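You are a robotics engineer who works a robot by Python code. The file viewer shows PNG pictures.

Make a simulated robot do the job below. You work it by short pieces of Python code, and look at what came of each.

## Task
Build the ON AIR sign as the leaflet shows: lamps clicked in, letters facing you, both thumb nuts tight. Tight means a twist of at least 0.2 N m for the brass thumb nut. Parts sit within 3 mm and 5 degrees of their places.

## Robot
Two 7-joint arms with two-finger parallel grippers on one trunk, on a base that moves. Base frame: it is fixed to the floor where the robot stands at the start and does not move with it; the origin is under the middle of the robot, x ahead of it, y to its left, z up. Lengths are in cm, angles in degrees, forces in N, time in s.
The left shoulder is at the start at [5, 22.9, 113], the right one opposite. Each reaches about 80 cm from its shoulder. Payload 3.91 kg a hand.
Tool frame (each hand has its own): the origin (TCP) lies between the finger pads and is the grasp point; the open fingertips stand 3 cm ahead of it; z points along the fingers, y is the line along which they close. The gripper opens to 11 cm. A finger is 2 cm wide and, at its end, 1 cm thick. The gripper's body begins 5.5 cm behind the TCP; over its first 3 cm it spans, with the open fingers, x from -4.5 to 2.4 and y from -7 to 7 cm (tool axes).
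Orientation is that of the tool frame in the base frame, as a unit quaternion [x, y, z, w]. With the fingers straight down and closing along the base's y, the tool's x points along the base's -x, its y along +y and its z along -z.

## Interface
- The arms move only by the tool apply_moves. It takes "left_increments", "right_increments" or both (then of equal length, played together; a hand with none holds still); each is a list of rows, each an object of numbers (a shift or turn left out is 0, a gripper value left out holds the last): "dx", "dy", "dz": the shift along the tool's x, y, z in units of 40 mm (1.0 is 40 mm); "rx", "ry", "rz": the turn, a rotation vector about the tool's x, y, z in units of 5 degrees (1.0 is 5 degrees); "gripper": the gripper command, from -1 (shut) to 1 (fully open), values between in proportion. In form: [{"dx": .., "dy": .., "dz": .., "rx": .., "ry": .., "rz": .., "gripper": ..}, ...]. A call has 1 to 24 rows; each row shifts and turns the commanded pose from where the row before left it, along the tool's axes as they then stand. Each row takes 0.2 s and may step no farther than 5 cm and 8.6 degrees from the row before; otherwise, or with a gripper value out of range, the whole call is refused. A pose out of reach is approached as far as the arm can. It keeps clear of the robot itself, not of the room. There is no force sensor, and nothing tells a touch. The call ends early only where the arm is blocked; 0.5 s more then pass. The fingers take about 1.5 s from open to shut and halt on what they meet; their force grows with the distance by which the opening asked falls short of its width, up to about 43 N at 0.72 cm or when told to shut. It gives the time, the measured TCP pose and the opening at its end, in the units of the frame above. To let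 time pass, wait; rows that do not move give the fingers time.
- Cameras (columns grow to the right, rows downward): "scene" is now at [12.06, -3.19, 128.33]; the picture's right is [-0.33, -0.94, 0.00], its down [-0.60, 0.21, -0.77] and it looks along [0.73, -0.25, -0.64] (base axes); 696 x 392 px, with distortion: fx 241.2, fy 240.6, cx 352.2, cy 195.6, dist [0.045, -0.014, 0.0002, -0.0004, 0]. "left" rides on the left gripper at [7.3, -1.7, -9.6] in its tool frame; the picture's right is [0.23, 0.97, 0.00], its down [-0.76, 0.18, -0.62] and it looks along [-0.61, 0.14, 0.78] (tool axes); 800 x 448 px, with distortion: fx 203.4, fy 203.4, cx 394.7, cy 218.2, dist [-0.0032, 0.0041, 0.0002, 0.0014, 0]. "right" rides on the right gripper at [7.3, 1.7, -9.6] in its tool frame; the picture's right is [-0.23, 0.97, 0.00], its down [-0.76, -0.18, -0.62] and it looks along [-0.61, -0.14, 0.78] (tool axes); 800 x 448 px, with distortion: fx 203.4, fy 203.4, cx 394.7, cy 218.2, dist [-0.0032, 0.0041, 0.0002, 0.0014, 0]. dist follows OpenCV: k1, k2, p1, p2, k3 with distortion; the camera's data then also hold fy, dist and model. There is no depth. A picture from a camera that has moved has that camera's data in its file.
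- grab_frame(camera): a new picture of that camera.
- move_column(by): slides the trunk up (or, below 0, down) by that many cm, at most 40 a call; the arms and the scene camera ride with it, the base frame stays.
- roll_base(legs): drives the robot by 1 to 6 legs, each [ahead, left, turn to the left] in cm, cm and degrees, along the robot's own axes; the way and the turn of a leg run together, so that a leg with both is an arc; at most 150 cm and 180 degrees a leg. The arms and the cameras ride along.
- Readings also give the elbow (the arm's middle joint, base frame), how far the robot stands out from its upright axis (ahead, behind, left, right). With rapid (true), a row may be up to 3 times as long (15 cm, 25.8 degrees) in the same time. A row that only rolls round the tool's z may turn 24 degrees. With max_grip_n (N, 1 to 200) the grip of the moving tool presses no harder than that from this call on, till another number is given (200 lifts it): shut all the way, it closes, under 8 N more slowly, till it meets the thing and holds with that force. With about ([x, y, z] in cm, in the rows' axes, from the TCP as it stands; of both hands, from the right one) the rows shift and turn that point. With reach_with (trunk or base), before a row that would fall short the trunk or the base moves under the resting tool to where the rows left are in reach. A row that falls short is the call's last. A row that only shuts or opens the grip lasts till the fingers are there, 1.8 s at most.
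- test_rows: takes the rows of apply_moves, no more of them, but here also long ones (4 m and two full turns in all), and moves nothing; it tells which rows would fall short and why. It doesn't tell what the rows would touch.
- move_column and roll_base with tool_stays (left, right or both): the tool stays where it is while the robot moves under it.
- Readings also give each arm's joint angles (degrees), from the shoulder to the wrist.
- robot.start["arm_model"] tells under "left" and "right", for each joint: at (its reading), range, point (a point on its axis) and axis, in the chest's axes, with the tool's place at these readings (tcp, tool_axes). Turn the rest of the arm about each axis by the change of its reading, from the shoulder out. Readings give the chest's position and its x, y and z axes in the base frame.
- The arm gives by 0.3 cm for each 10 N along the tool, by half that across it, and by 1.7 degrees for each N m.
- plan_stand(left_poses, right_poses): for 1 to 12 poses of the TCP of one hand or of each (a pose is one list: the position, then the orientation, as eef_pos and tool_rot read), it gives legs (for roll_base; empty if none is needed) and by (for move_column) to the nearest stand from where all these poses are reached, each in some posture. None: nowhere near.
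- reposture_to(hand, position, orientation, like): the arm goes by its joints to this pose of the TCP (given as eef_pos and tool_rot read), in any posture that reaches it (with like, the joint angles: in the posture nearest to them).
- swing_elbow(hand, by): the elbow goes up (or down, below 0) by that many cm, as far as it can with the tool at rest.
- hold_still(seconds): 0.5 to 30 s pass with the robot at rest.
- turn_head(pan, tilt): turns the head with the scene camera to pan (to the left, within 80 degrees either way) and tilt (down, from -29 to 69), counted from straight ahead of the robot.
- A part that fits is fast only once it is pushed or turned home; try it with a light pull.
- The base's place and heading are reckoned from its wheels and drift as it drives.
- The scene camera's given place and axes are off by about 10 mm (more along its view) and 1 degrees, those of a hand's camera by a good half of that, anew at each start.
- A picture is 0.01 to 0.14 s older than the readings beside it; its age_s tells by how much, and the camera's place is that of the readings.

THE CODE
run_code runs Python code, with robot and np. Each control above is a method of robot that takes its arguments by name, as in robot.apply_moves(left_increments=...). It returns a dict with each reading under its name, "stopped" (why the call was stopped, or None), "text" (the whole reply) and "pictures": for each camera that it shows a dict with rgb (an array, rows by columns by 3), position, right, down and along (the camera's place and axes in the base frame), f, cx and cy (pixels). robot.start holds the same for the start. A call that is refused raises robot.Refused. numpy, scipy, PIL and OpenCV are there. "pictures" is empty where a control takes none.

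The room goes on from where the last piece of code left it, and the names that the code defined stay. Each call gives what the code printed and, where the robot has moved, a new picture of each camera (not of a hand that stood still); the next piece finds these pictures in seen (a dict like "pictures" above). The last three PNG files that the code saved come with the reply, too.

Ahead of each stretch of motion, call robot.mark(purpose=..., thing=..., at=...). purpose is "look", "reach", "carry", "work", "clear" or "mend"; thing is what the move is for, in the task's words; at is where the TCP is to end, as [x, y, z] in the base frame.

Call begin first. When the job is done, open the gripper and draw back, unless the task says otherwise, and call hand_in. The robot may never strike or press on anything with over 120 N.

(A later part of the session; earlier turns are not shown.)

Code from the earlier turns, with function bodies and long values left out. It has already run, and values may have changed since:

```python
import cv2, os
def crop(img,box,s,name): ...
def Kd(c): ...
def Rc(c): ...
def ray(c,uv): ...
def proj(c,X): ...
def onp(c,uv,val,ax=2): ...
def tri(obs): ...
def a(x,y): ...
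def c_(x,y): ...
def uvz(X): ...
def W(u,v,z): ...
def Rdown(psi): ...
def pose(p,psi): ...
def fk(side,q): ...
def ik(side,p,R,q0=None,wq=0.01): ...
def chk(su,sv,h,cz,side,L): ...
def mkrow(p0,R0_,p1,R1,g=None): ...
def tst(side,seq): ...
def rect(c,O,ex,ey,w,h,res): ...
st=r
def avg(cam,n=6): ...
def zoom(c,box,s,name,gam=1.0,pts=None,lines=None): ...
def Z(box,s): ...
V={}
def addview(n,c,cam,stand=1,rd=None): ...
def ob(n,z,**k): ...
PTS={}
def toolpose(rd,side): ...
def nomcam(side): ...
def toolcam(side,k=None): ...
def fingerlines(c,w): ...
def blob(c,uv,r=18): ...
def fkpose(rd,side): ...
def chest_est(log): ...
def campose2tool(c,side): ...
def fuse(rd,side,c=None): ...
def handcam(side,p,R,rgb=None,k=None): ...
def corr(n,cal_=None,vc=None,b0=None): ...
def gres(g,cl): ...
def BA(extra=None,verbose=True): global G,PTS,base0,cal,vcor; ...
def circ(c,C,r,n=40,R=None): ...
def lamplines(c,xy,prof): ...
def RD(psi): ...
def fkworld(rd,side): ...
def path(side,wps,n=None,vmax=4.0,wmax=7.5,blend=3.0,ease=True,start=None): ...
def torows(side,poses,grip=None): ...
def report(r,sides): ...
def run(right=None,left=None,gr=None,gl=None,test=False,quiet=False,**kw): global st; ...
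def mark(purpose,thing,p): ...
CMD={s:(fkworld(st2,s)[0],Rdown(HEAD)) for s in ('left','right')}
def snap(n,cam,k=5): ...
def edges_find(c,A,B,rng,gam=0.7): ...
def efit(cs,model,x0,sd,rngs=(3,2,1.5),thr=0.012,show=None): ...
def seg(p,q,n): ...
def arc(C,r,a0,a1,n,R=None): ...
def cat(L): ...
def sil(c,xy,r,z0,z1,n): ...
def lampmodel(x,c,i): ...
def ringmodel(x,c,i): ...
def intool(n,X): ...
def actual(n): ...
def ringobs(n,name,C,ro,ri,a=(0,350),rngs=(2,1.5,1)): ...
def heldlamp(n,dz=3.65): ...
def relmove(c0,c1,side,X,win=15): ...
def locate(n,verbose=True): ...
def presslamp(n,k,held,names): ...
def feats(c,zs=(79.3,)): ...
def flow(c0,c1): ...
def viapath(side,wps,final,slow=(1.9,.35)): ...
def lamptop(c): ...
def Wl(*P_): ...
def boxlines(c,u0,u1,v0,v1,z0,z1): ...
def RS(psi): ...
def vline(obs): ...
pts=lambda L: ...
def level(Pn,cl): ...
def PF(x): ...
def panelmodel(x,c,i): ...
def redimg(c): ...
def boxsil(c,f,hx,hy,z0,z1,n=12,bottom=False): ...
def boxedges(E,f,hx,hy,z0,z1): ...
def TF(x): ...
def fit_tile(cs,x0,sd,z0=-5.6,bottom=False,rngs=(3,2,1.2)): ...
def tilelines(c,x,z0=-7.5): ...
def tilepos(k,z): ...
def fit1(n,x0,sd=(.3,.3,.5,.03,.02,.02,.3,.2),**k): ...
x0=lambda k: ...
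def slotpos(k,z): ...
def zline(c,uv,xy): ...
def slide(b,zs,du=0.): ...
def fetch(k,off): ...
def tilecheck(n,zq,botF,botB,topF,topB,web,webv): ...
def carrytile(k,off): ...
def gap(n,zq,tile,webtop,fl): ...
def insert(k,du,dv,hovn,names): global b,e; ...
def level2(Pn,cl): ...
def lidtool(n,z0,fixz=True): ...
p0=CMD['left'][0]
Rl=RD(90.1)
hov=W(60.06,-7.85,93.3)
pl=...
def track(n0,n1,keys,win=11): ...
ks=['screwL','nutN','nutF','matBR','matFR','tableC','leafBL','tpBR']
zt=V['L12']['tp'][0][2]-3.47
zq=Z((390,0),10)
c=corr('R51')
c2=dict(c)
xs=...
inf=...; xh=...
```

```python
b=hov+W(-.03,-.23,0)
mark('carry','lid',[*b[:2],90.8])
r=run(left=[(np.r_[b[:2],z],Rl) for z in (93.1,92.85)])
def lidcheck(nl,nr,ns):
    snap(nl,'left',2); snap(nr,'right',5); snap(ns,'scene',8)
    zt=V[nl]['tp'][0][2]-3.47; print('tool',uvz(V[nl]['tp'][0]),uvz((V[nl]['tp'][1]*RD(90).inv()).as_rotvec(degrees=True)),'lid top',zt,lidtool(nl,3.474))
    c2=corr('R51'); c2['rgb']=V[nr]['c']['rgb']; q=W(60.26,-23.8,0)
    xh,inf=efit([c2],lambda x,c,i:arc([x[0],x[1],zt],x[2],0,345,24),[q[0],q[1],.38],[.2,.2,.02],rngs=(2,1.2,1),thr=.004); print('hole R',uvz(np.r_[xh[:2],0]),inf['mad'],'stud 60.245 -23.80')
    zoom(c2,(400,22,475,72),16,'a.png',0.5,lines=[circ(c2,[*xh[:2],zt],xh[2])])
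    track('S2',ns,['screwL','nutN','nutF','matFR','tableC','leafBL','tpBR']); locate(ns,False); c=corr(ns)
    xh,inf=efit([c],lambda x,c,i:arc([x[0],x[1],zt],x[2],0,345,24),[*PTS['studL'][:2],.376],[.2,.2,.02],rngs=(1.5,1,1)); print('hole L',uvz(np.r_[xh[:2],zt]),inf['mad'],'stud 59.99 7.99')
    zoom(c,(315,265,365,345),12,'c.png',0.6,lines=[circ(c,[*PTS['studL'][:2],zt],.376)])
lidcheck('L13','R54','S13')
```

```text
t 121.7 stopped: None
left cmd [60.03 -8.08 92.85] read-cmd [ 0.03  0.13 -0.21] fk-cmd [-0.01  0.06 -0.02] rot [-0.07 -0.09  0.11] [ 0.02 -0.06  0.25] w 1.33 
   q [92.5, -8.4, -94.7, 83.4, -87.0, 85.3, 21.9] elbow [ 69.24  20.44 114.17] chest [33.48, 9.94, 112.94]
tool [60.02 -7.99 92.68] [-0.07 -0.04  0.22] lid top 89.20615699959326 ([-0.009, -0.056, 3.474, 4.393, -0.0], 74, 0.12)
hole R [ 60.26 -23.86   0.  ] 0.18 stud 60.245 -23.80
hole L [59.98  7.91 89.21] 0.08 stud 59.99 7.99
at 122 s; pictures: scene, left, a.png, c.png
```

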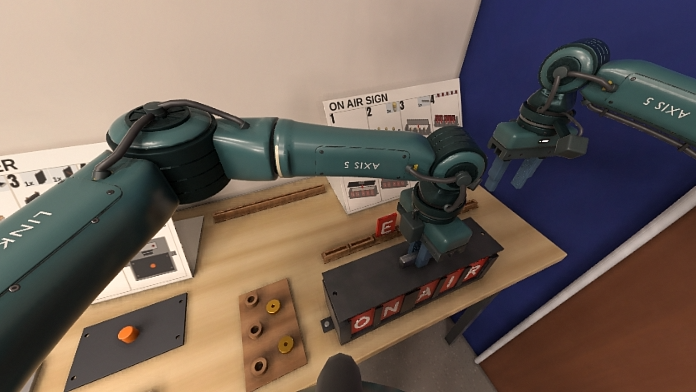

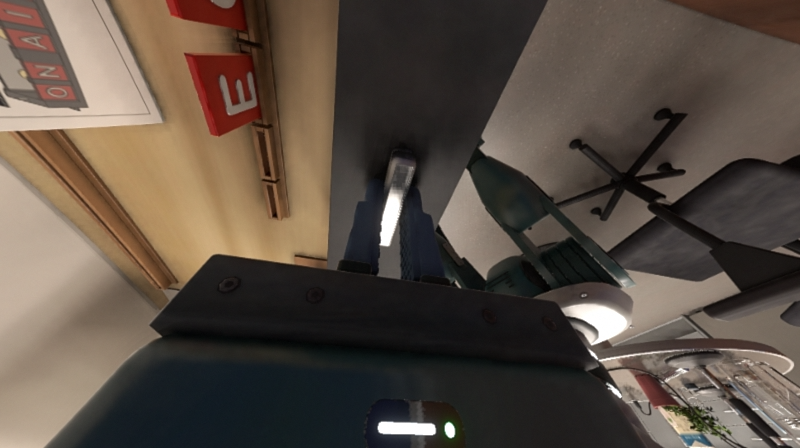

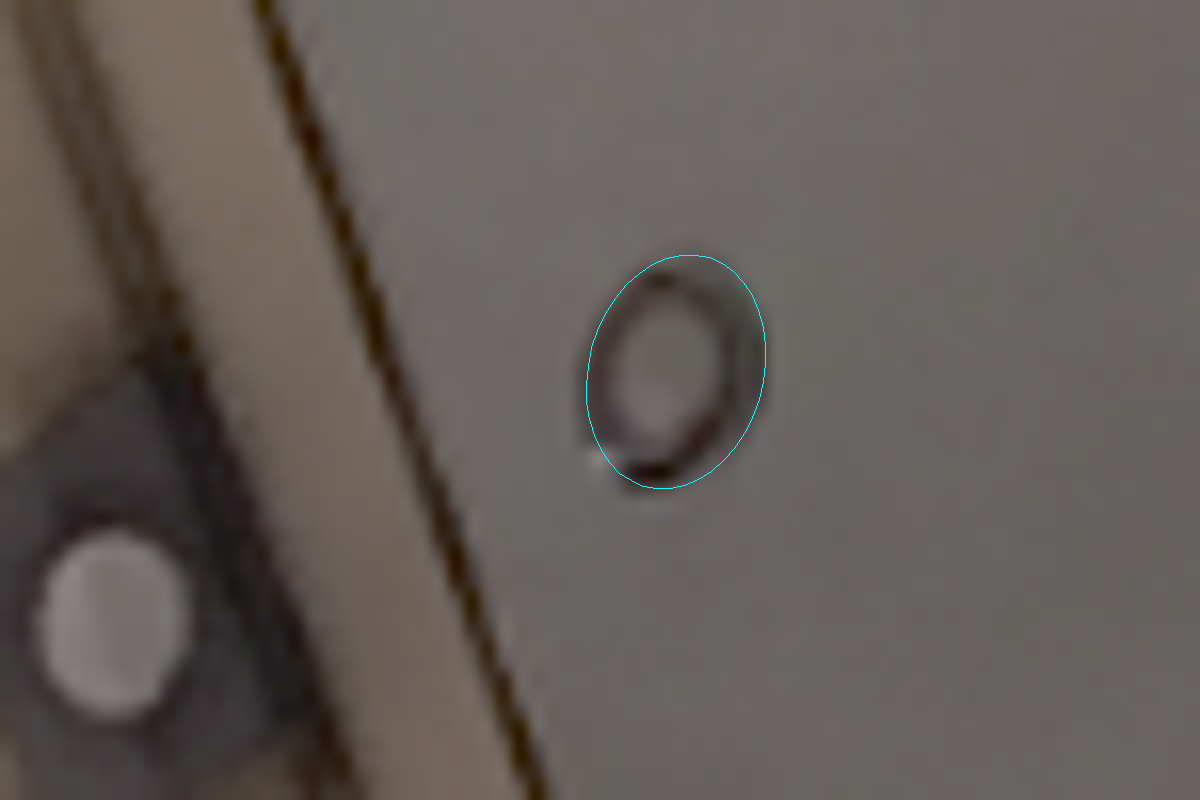

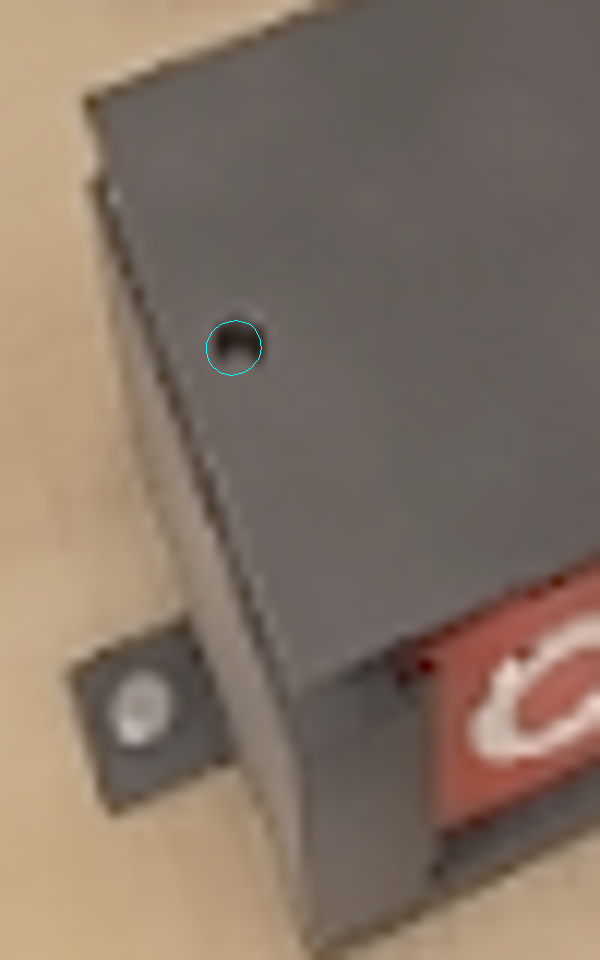

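```python
b=b+W(0,.05,0)
r=run(left=[(np.r_[b[:2],z],Rl) for z in (92.75,92.5,92.2,91.9)])
lidcheck('L14','R55','S14')
```

```text
t 122.7 stopped: None
left cmd [60.03 -8.03 91.9 ] read-cmd [ 0.09  0.09 -0.22] fk-cmd [ 0.06  0.08 -0.06] rot [-0.07 -0.09  0.11] [-0.05 -0.14  0.2 ] w 1.33 
   q [91.6, -8.3, -95.6, 83.5, -87.9, 84.4, 21.9] elbow [ 69.16  20.33 113.15] chest [33.48, 9.94, 112.94]
tool [60.06 -7.92 91.7 ] [-0.07 -0.05  0.21] lid top 88.22574451792835 ([-0.01, -0.055, 3.474, 4.393, -0.0], 72, 0.11)
hole R [ 60.25 -23.81   0.  ] 0.13 stud 60.245 -23.80
hole L [59.93  7.97 88.23] 0.14 stud 59.99 7.99
at 123 s; pictures: scene, left, a.png, c.png
```

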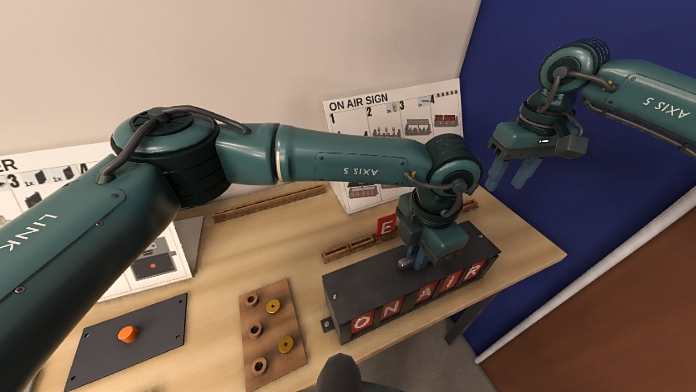

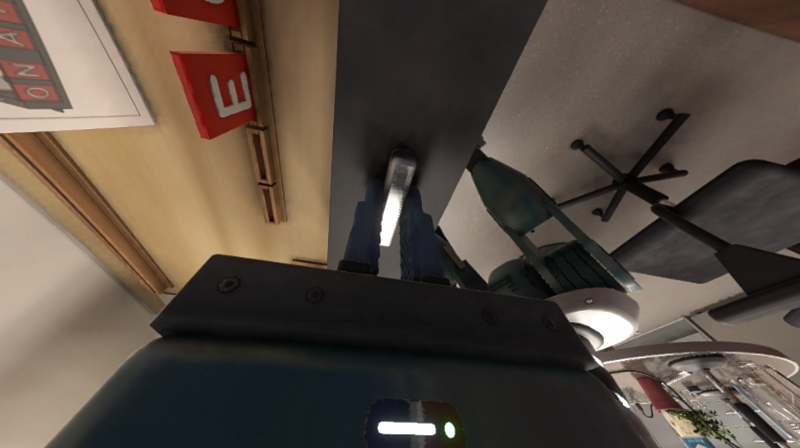

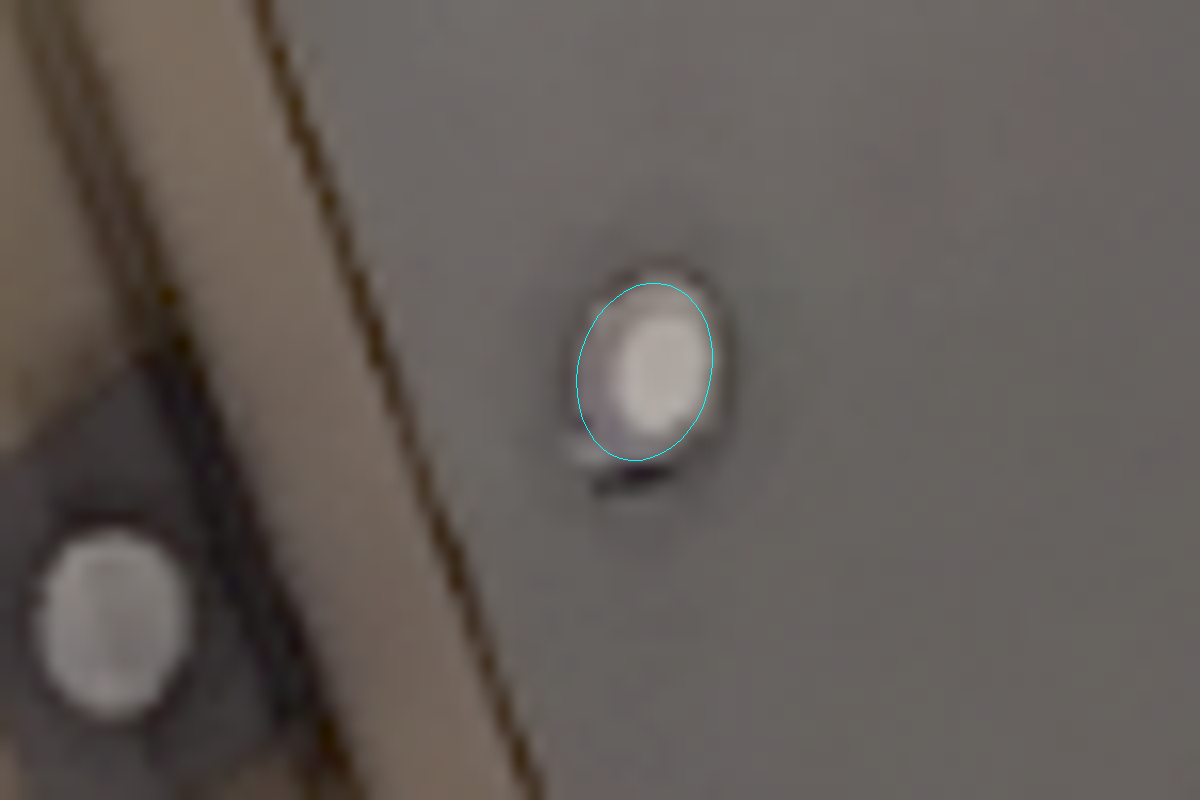

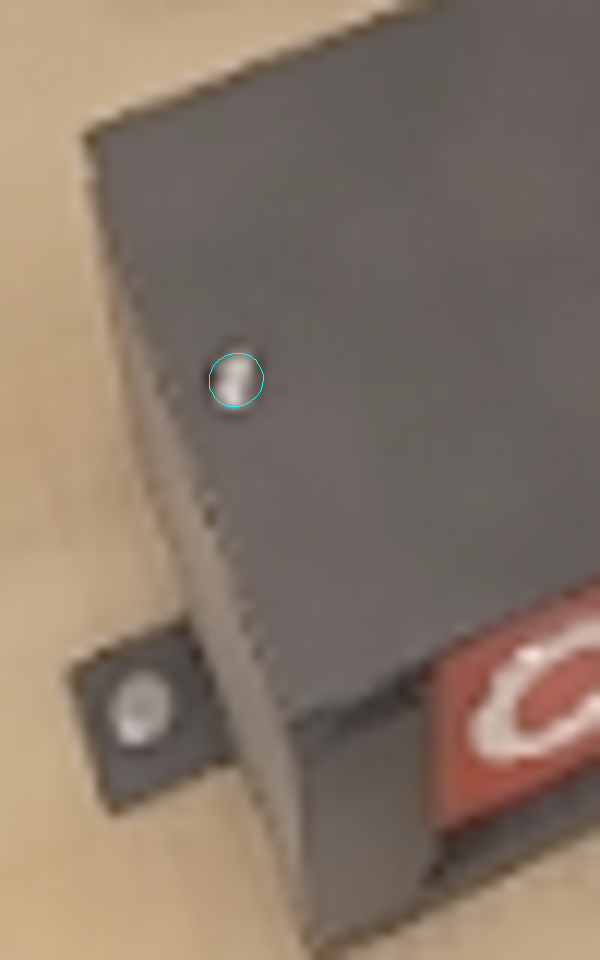

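```python
r=run(left=[(np.r_[b[:2],z],Rl) for z in (91.45,91.0,90.7)])
snap('L15','left',2); snap('R56','right',5); snap('S15','scene',8)
print('lid top',V['L15']['tp'][0][2]-3.47,uvz((V['L15']['tp'][1]*RD(90).inv()).as_rotvec(degrees=True)))
zoom(corr('R56'),(390,0,510,120),9,'a.png',0.55)
zoom(corr('S15'),(305,205,515,355),7.3,'b.png',0.6)
zoom(corr('R10'),(240,70,340,160),12,'c.png',0.7)
```

```text
t 123.5 stopped: None
left cmd [60.03 -8.03 90.7 ] read-cmd [-0.03  0.01  0.17] fk-cmd [0.03 0.05 0.26] rot [-0.07 -0.09  0.11] [ 0.04 -0.09  0.15] w 1.33 
   q [90.8, -8.5, -96.4, 83.2, -88.5, 83.7, 21.8] elbow [ 69.26  20.54 113.16] chest [33.46, 9.98, 112.96]
lid top 87.43416091844338 [-0.08 -0.07  0.25]
at 124 s; pictures: scene, left, a.png, b.png, c.png
```

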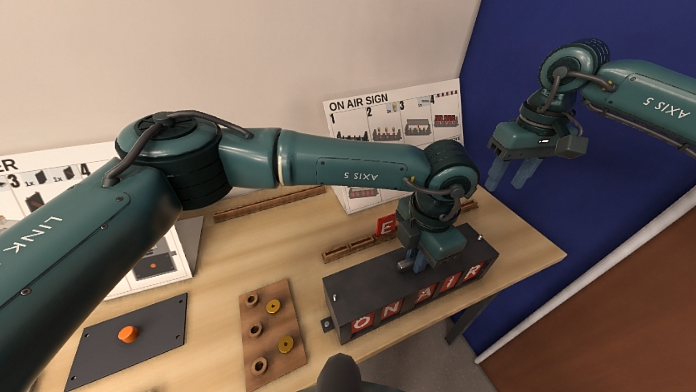

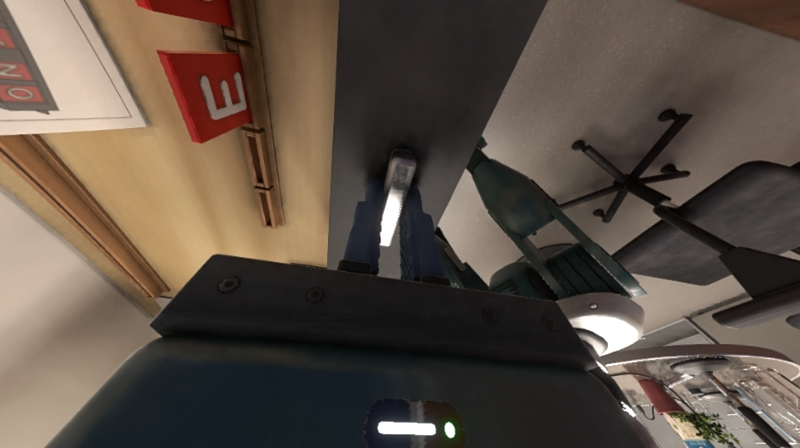

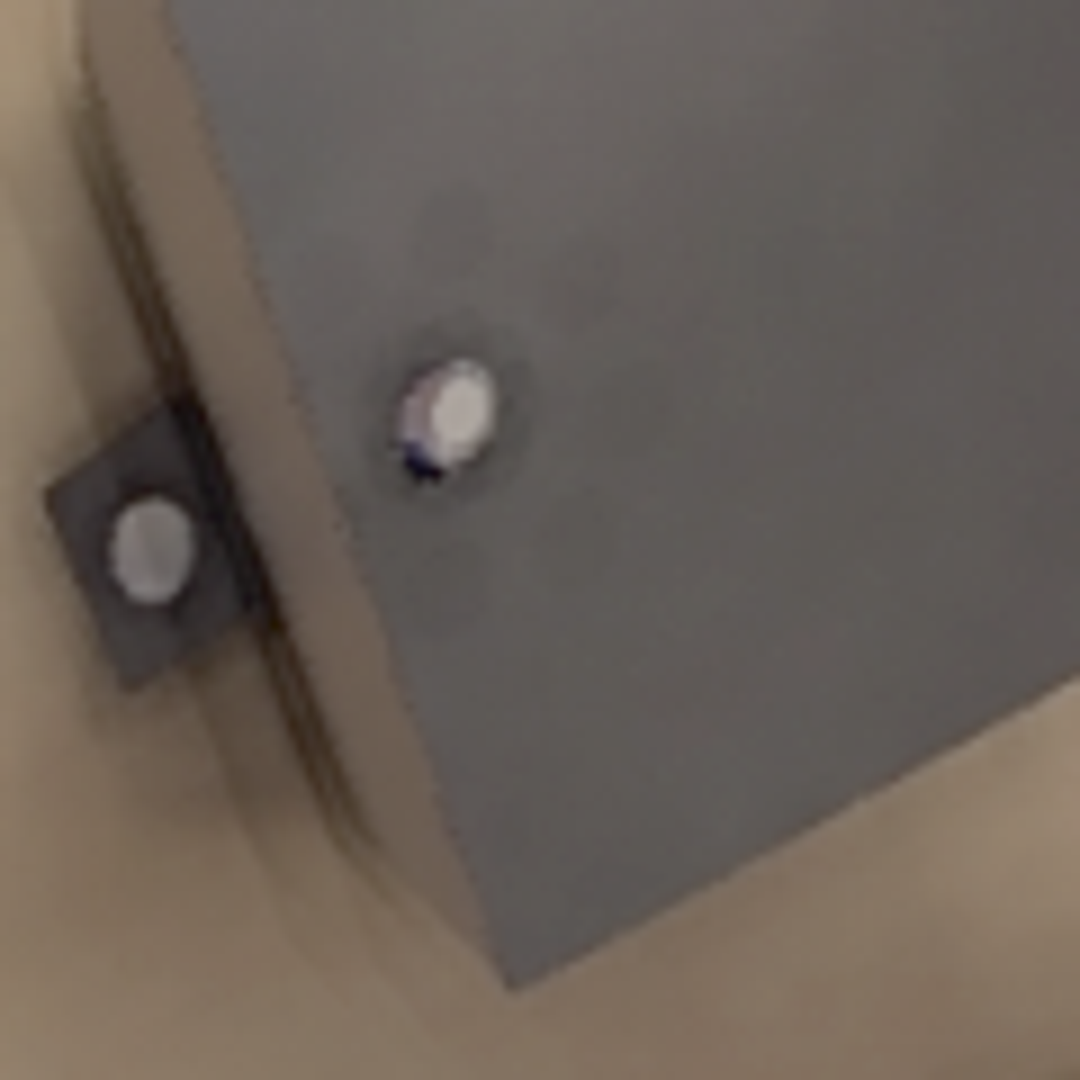

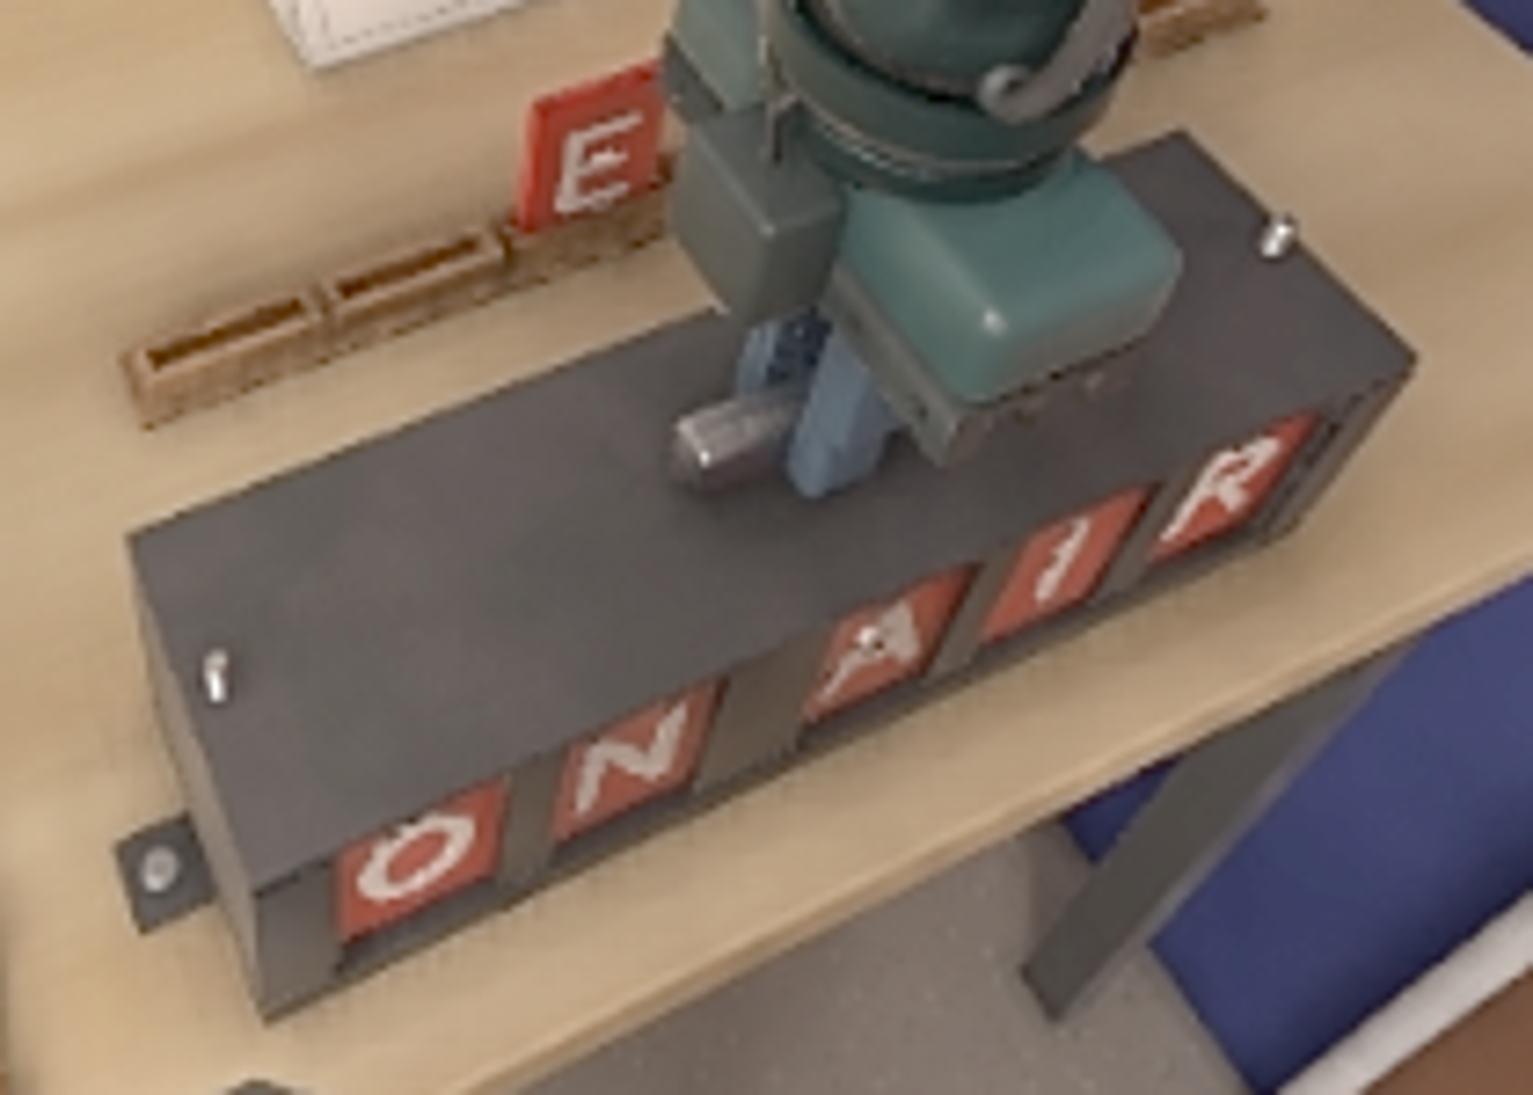

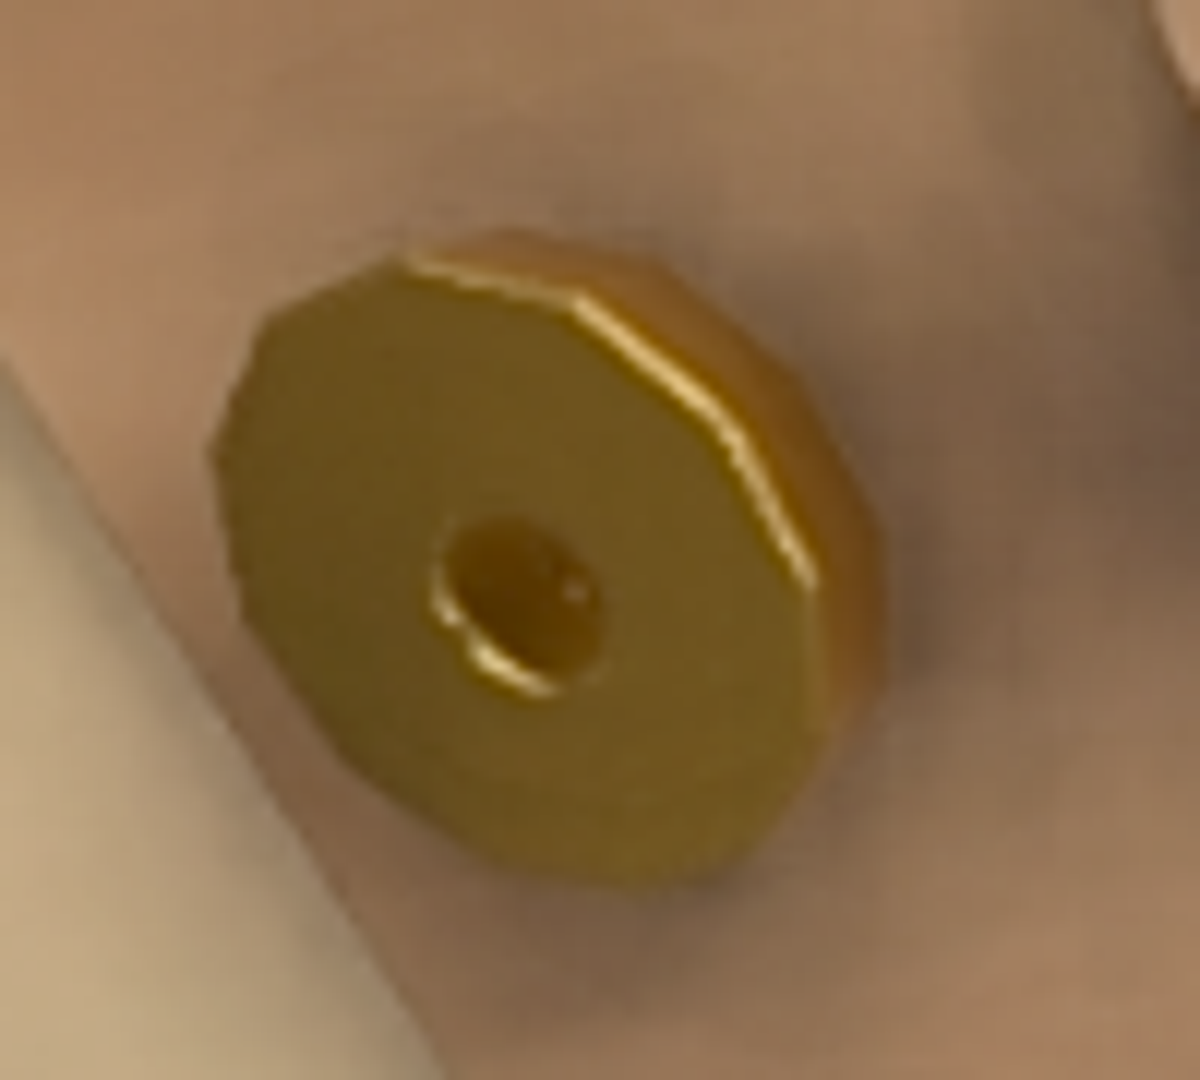

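```python
print({s:(uvz(CMD[s][0])) for s in CMD})
print(st.keys())
snap('S16','scene',2); snap('R57','right',2); snap('L16','left',2)
from PIL import Image
for n in ('S16','R57','L16'):
    c=V[n]['c']
    Image.fromarray(np.clip(c['rgb'],0,255).astype(np.uint8)).resize((c['rgb'].shape[1]*2,c['rgb'].shape[0]*2),Image.LANCZOS).save(n+'.png')
```

```text
{'left': array([60.03, -8.03, 90.7 ]), 'right': array([ 64.5, -30. ,  99. ])}
dict_keys(['stopped', 'text', 'clock', 'left_eef_pos', 'left_tool_rot', 'left_width', 'left_joint angles', 'left_elbow', 'right_eef_pos', 'right_tool_rot', 'right_width', 'right_joint angles', 'right_elbow', "left joints allow a turn about the tool's z of", 'trunk travel left (down, up)', 'robot x, y, heading', 'stands out', 'chest position', 'chest axes', 'head pan, tilt', 'pictures'])
at 124 s; pictures: S16.png, R57.png, L16.png
```

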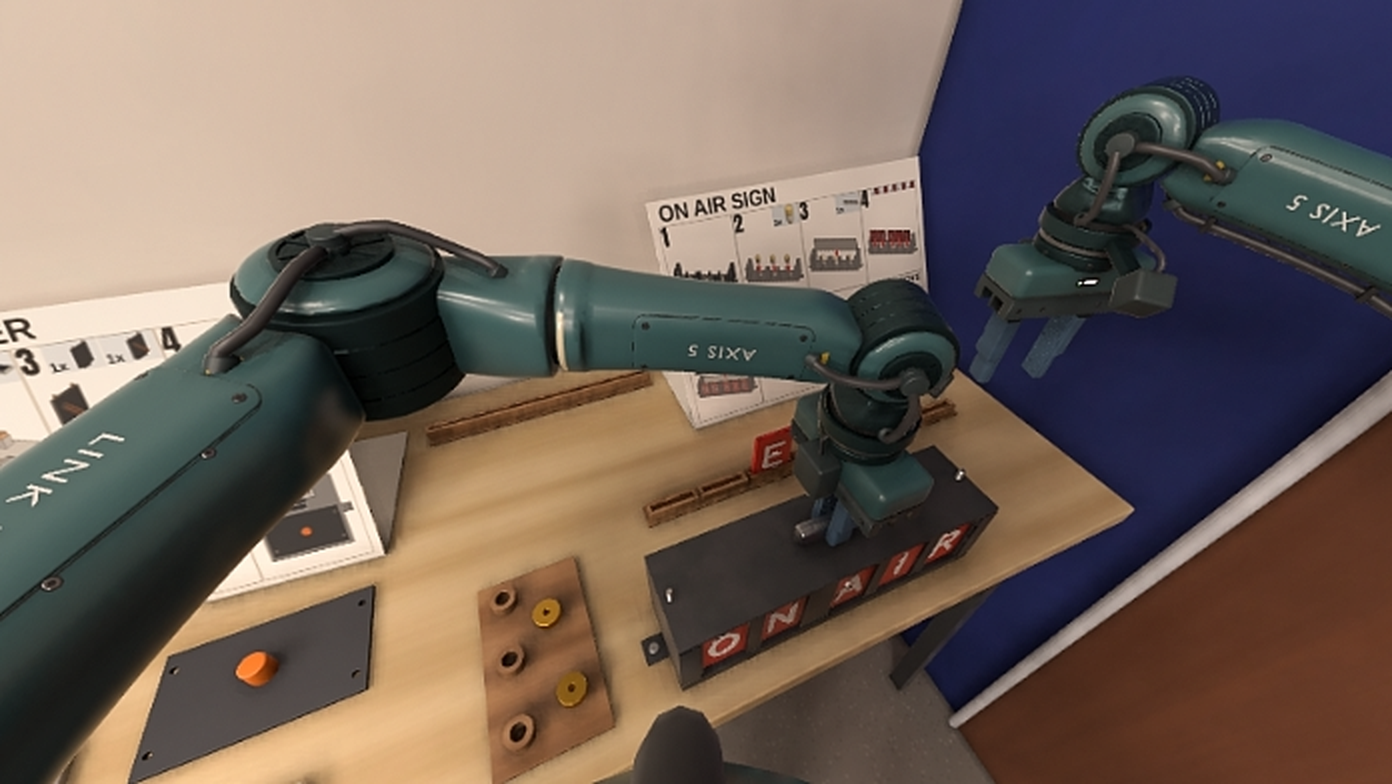

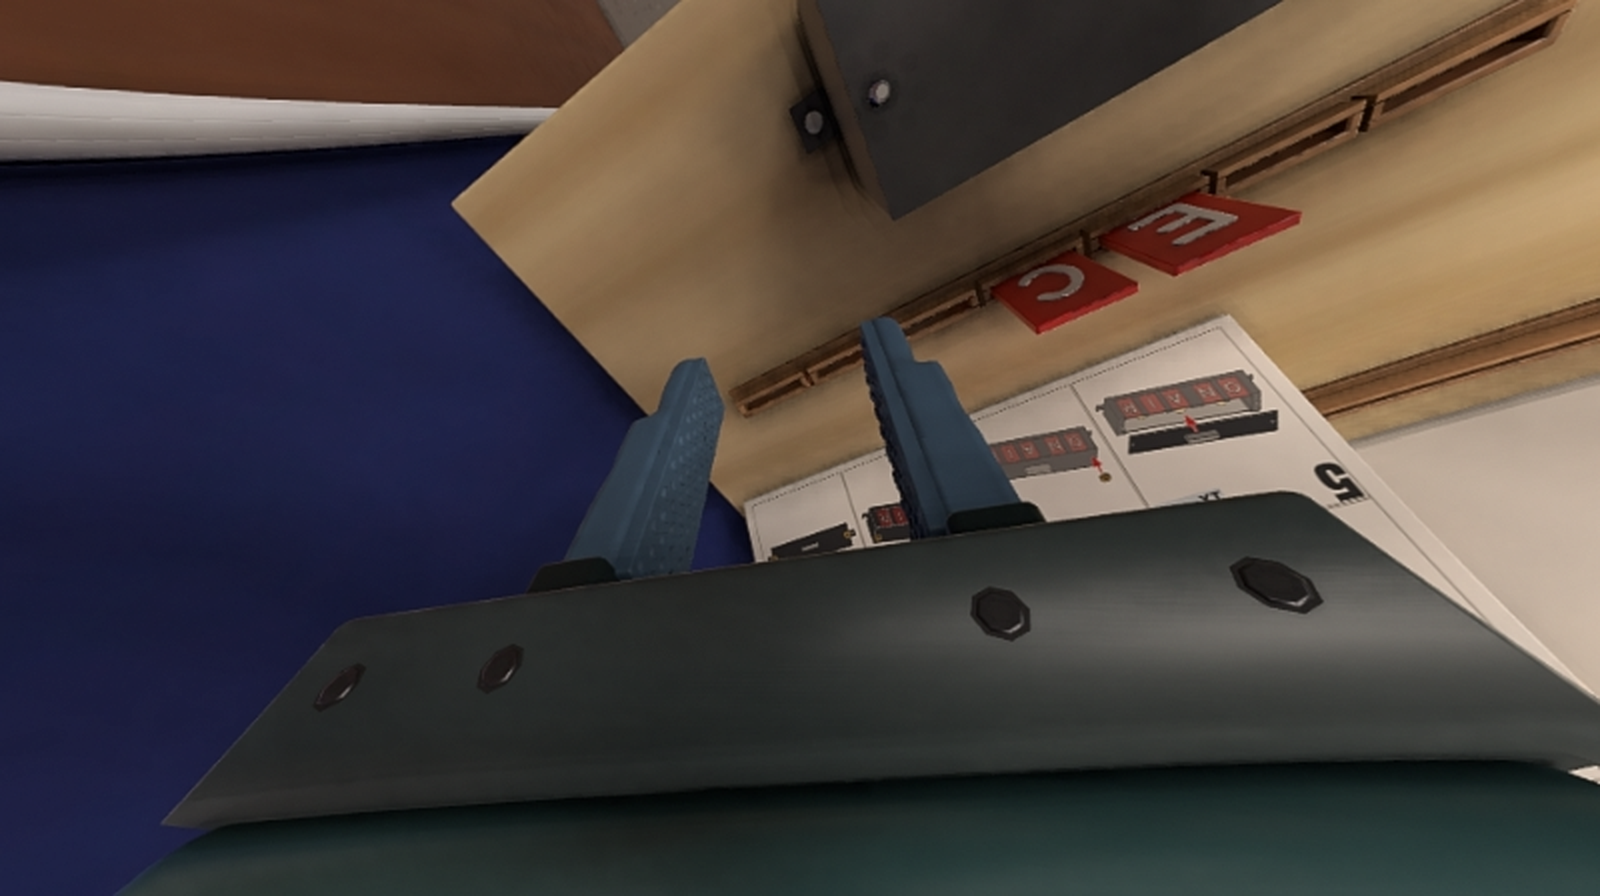

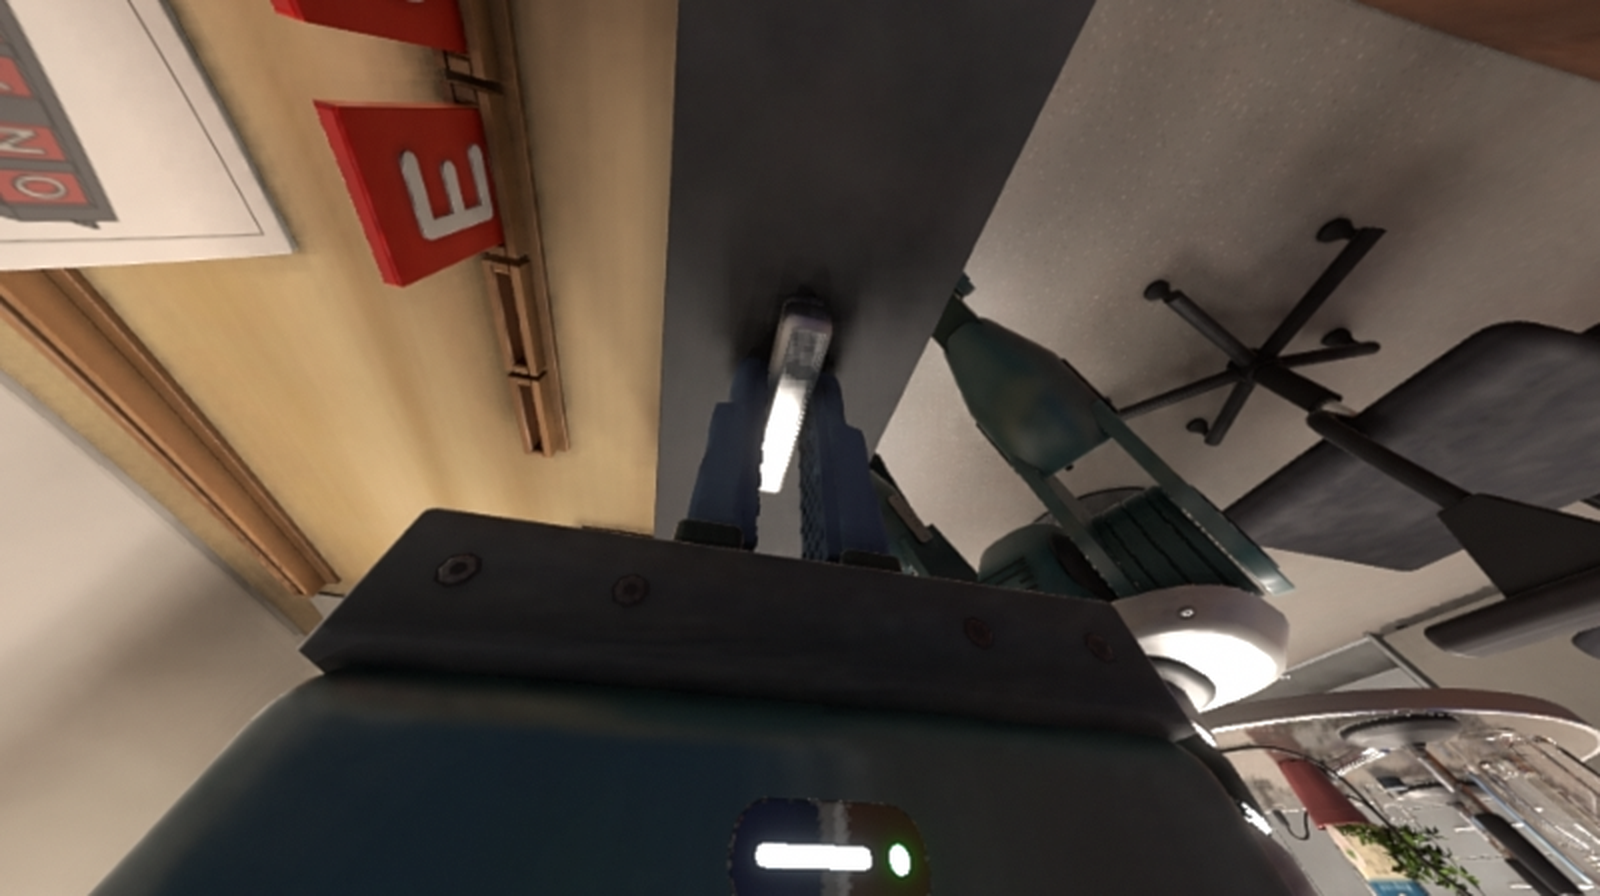

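```python
print(list(V.keys()))
print({k:np.round(uvz(PTS[k]),2) for k in PTS if 'nut' in k or 'stud' in k})
ims=[]
for n in V:
    if V[n]['cam']=='scene': continue
    c=corr(n)
    for k in ('nutN','nutF'):
        X=PTS[k]; d=X-c['position']; z=d@c['along']
        if z<1: continue
        p=proj(c,X)[0]
        if 20<p[0]<780 and 15<p[1]<290 and z<20: print(n,k,np.round(p),round(z,1),np.round(uvz(c['position']),1))
print(st['text'])
```

```text
['S0', 'R0', 'L0', 'S2', 'R2', 'L2', 'R3', 'L3', 'S3', 'R4', 'R5', 'R6', 'R7', 'S7', 'R8', 'R9', 'R10', 'R11', 'R12', 'R13', 'R14', 'R15', 'R16', 'R17', 'R18', 'R19', 'R20', 'R21', 'L4', 'R22', 'L5', 'S5', 'L6', 'S6', 'R23', 'L7', 'R24', 'L8', 'R25', 'S8', 'R26', 'L9', 'R27', 'R28', 'R29', 'R30', 'R31', 'R32', 'R33', 'R34', 'S34', 'R34b', 'R35', 'R36', 'R37', 'R38', 'R39', 'R40', 'R41', 'R42', 'R43', 'R44', 'R45', 'R46', 'R47', 'R48', 'R49', 'R50', 'L10', 'R51', 'S10', 'L11', 'S11', 'R52', 'L12', 'S12', 'R53', 'L13', 'R54', 'S13', 'L14', 'R55', 'S14', 'L15', 'R56', 'S15', 'S16', 'R57', 'L16']
{'nutF': array([66.68, 18.76, 79.92]), 'nutN': array([59.23, 17.79, 79.92]), 'studL': array([59.99,  7.99, 88.58]), 'studR': array([ 60.12, -23.7 ,  88.63])}
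R4 nutN [346. 176.] 18.3 [52.  24.  96.6]
R5 nutN [333. 210.] 14.6 [51.8 24.1 91.7]
R5 nutF [375. 270.] 19.0 [51.8 24.1 91.7]
R10 nutN [284. 119.] 10.7 [57.9 24.1 91.5]
R10 nutF [351. 221.] 15.2 [57.9 24.1 91.5]
R11 nutN [287. 122.] 10.8 [57.8 24.  91.6]
R11 nutF [353. 222.] 15.2 [57.8 24.  91.6]
R12 nutF [730. 149.] 17.1 [54.3 -6.5 96.7]
R15 nutF [315. 146.] 11.6 [63.8 24.1 91.6]
R16 nutF [315. 146.] 11.6 [63.8 24.1 91.6]
R17 nutN [619.  81.] 14.0 [54.4  3.1 96.7]
R17 nutF [594. 175.] 18.4 [54.4  3.1 96.7]
R18 nutN [692.  92.] 10.8 [54.2  3.1 92.4]
R18 nutF [638. 204.] 15.2 [54.2  3.1 92.4]
R19 nutN [680.  93.] 11.2 [54.1  3.1 92.9]
R19 nutF [632. 201.] 15.6 [54.1  3.1 92.9]
R20 nutN [695.  92.] 10.7 [54.1  3.1 92.4]
R20 nutF [640. 204.] 15.1 [54.1  3.1 92.4]
R21 nutN [695.  92.] 10.7 [54.1  3.1 92.4]
R21 nutF [640. 204.] 15.1 [54.1  3.1 92.4]
L10 nutF [572. 283.] 19.7 [87.4  6.1 91.4]
L11 nutF [574. 283.] 19.6 [87.5  6.2 91.2]
clock: 123.5
left_eef_pos: [56.73, -21.11, 90.87]
left_tool_rot: [-0.625, 0.78, -0.001, 0.0]
left_width: 1.33
left_joint angles: [90.8, -8.5, -96.4, 83.2, -88.5, 83.7, 21.8]
left_elbow: [72.09, 4.68, 113.16]
right_eef_pos: [56.45, -43.48, 99.04]
right_tool_rot: [0.241, 0.971, 0.001, -0.001]
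right_width: 4.57
right_joint angles: [92.2, 58.4, -83.8, 93.5, -88.0, 98.0, -149.5]
right_elbow: [26.49, -42.83, 113.93]
left joints allow a turn about the tool's z of: [190.0, -150.0]
trunk travel left (down, up): [-35.0, 15.3]
robot x, y, heading: [33.78, 10.05, -32.8]
stands out: [53.1, 29.5, 29.5, 54.6]
chest position: [33.46, 9.98, 112.96]
chest axes: [[0.8411, -0.5409, 0.0003], [0.5409, 0.8411, -0.0001], [-0.0002, 0.0003, 1.0]]
head pan, tilt: [-3.0, 42.1]
at 124 s; pictures: none, as the robot has not moved
```

```python
import cv2
def rect(c,C,half=2.0,N=400):
    g=np.linspace(-half,half,N); 
    # image: right = -v, up = +u
    U,Vv=np.meshgrid(-g,-g,indexing='ij')
    c0=uvz(C); X=np.array([W(c0[0]+a,c0[1]+b,c0[2]) for a,b in ((0,0),(1,0),(0,1))])
    P=X[0]+U.reshape(-1,1)*(X[1]-X[0])+Vv.reshape(-1,1)*(X[2]-X[0])
    uv=proj(c,P).reshape(N,N,2).astype(np.float32)
    return cv2.remap(np.asarray(c['rgb'],np.float32),uv[...,0],uv[...,1],cv2.INTER_CUBIC)
rows=[]
for k,ns in (('nutN',['R5','R10','R11','R20']),('nutF',['R10','R15','R16','R20'])):
    rows.append(np.hstack([rect(corr(n),PTS[k]) for n in ns]))
im=np.clip(np.vstack(rows),0,255); im=255*(im/255)**.8
Image.fromarray(im.astype(np.uint8)).save('nuts.png')
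c=V['R57']['c']
zoom(c,(360,150,680,300),5,'leaf.png')
```

```text
at 124 s; pictures: nuts.png, leaf.png
```

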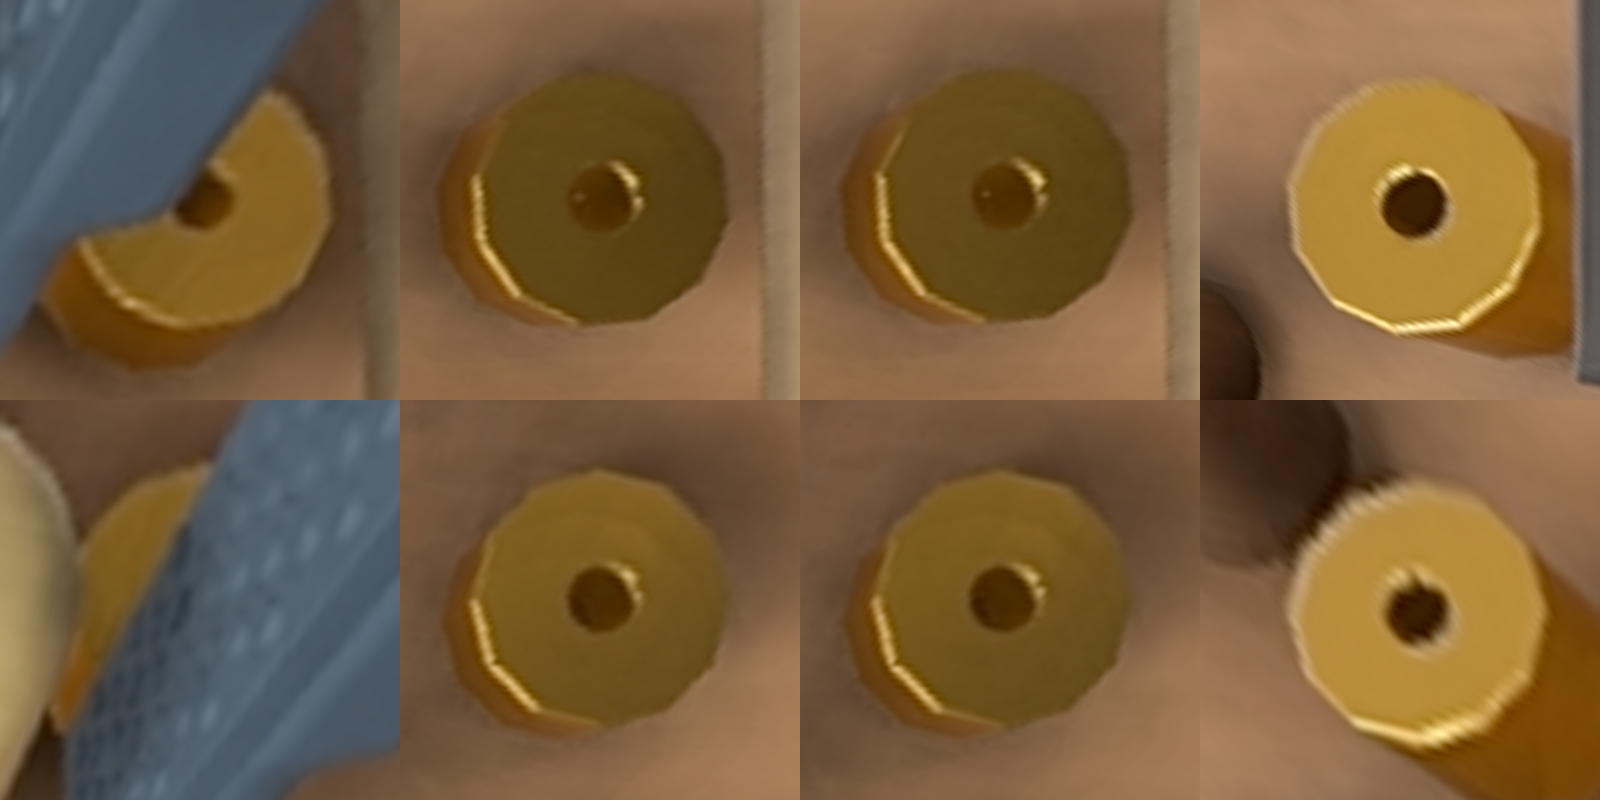

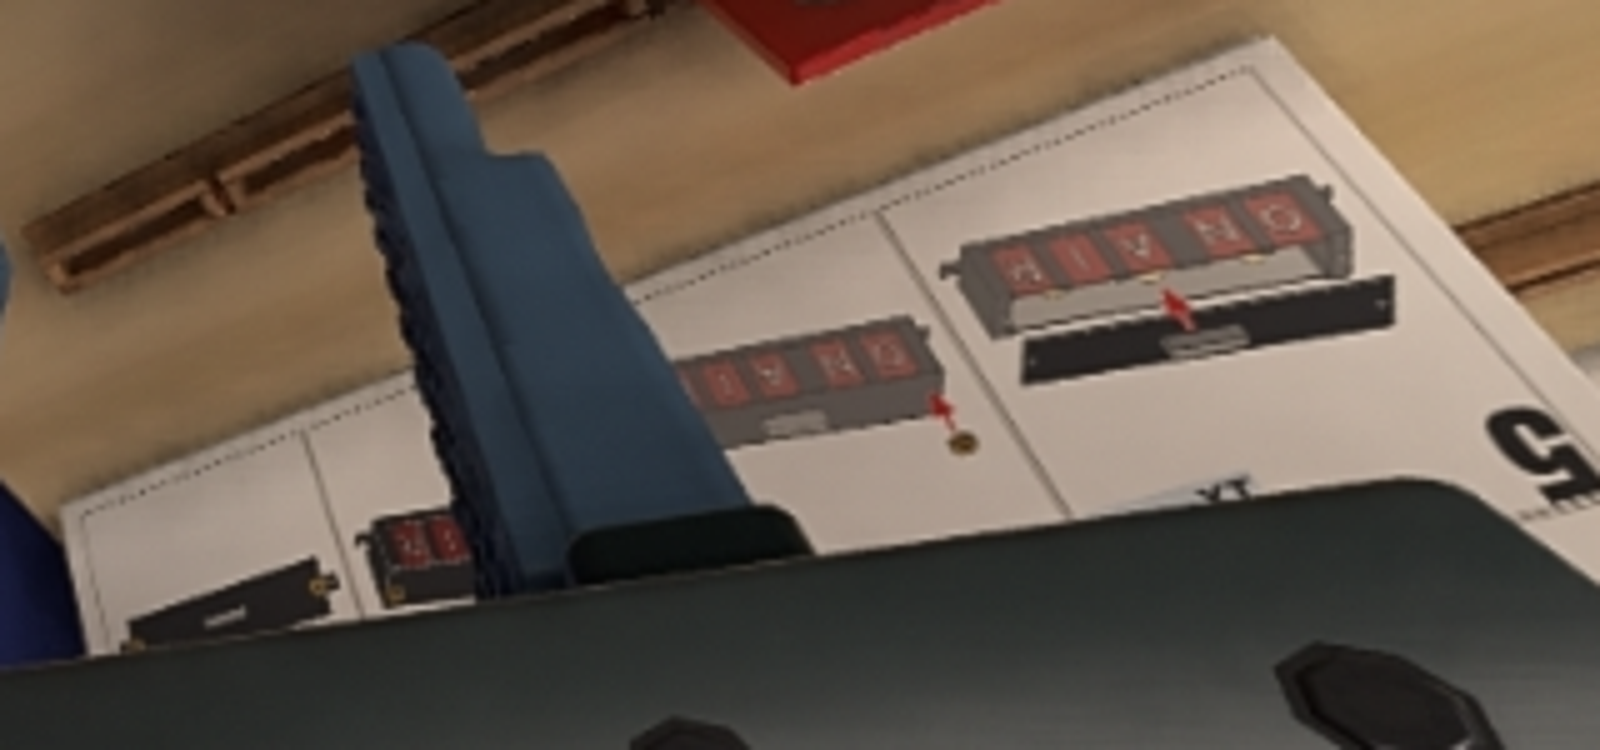

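```python
Rl=CMD['left'][1]
p1=(W(60.03,-8.03,91.05),Rl)
Lp=path('left',[(W(60.03,-8.03,97.5),Rl),(W(88.5,19,103),RS(90))],start=p1,blend=2.5)
Rp=viapath('right',[(W(60,8,98.5),RD(25)),(W(59.1,17.79,96),RD(35.5))],(W(59.08,17.79,84.6),RD(35.5)),slow=(2.2,.5))
print(len(Lp),len(Rp))
for p in Lp: print(np.round(uvz(p[0]),1),end=' ')
print()
for p in Rp: print(np.round(uvz(p[0]),1),end=' ')
print()
run(left=[p1]+Lp,right=[CMD['right']]*4+Rp[:20],test=True)
```

```text
13 18
[60.  -8.  92.8] [60.3 -7.7 96.7] [62.9 -5.3 98.1] [65.7 -2.6 98.6] [68.6  0.1 99.1] [71.4  2.8 99.7] [ 74.2   5.4 100.2] [ 77.    8.1 100.8] [ 79.9  10.8 101.3] [ 82.7  13.5 101.9] [ 85.5  16.2 102.4] [ 87.7  18.2 102.8] [ 88.5  19.  103. ] 
[ 64.3 -28.3  99. ] [ 64.1 -26.2  99. ] [ 63.6 -22.5  98.9] [ 63.2 -18.7  98.9] [ 62.7 -15.   98.8] [ 62.3 -11.2  98.8] [61.8 -7.5 98.7] [61.4 -3.7 98.7] [60.9  0.1 98.6] [60.5  3.8 98.6] [60.1  7.6 98.4] [59.7 11.3 97.7] [59.4 14.9 96.7] [59.1 17.6 94.4] [59.1 17.8 90.6] [59.1 17.8 86.8] [59.1 17.8 85.1] [59.1 17.8 84.6] 
22 rows every row is in reach
at 124 s; pictures: scene
```

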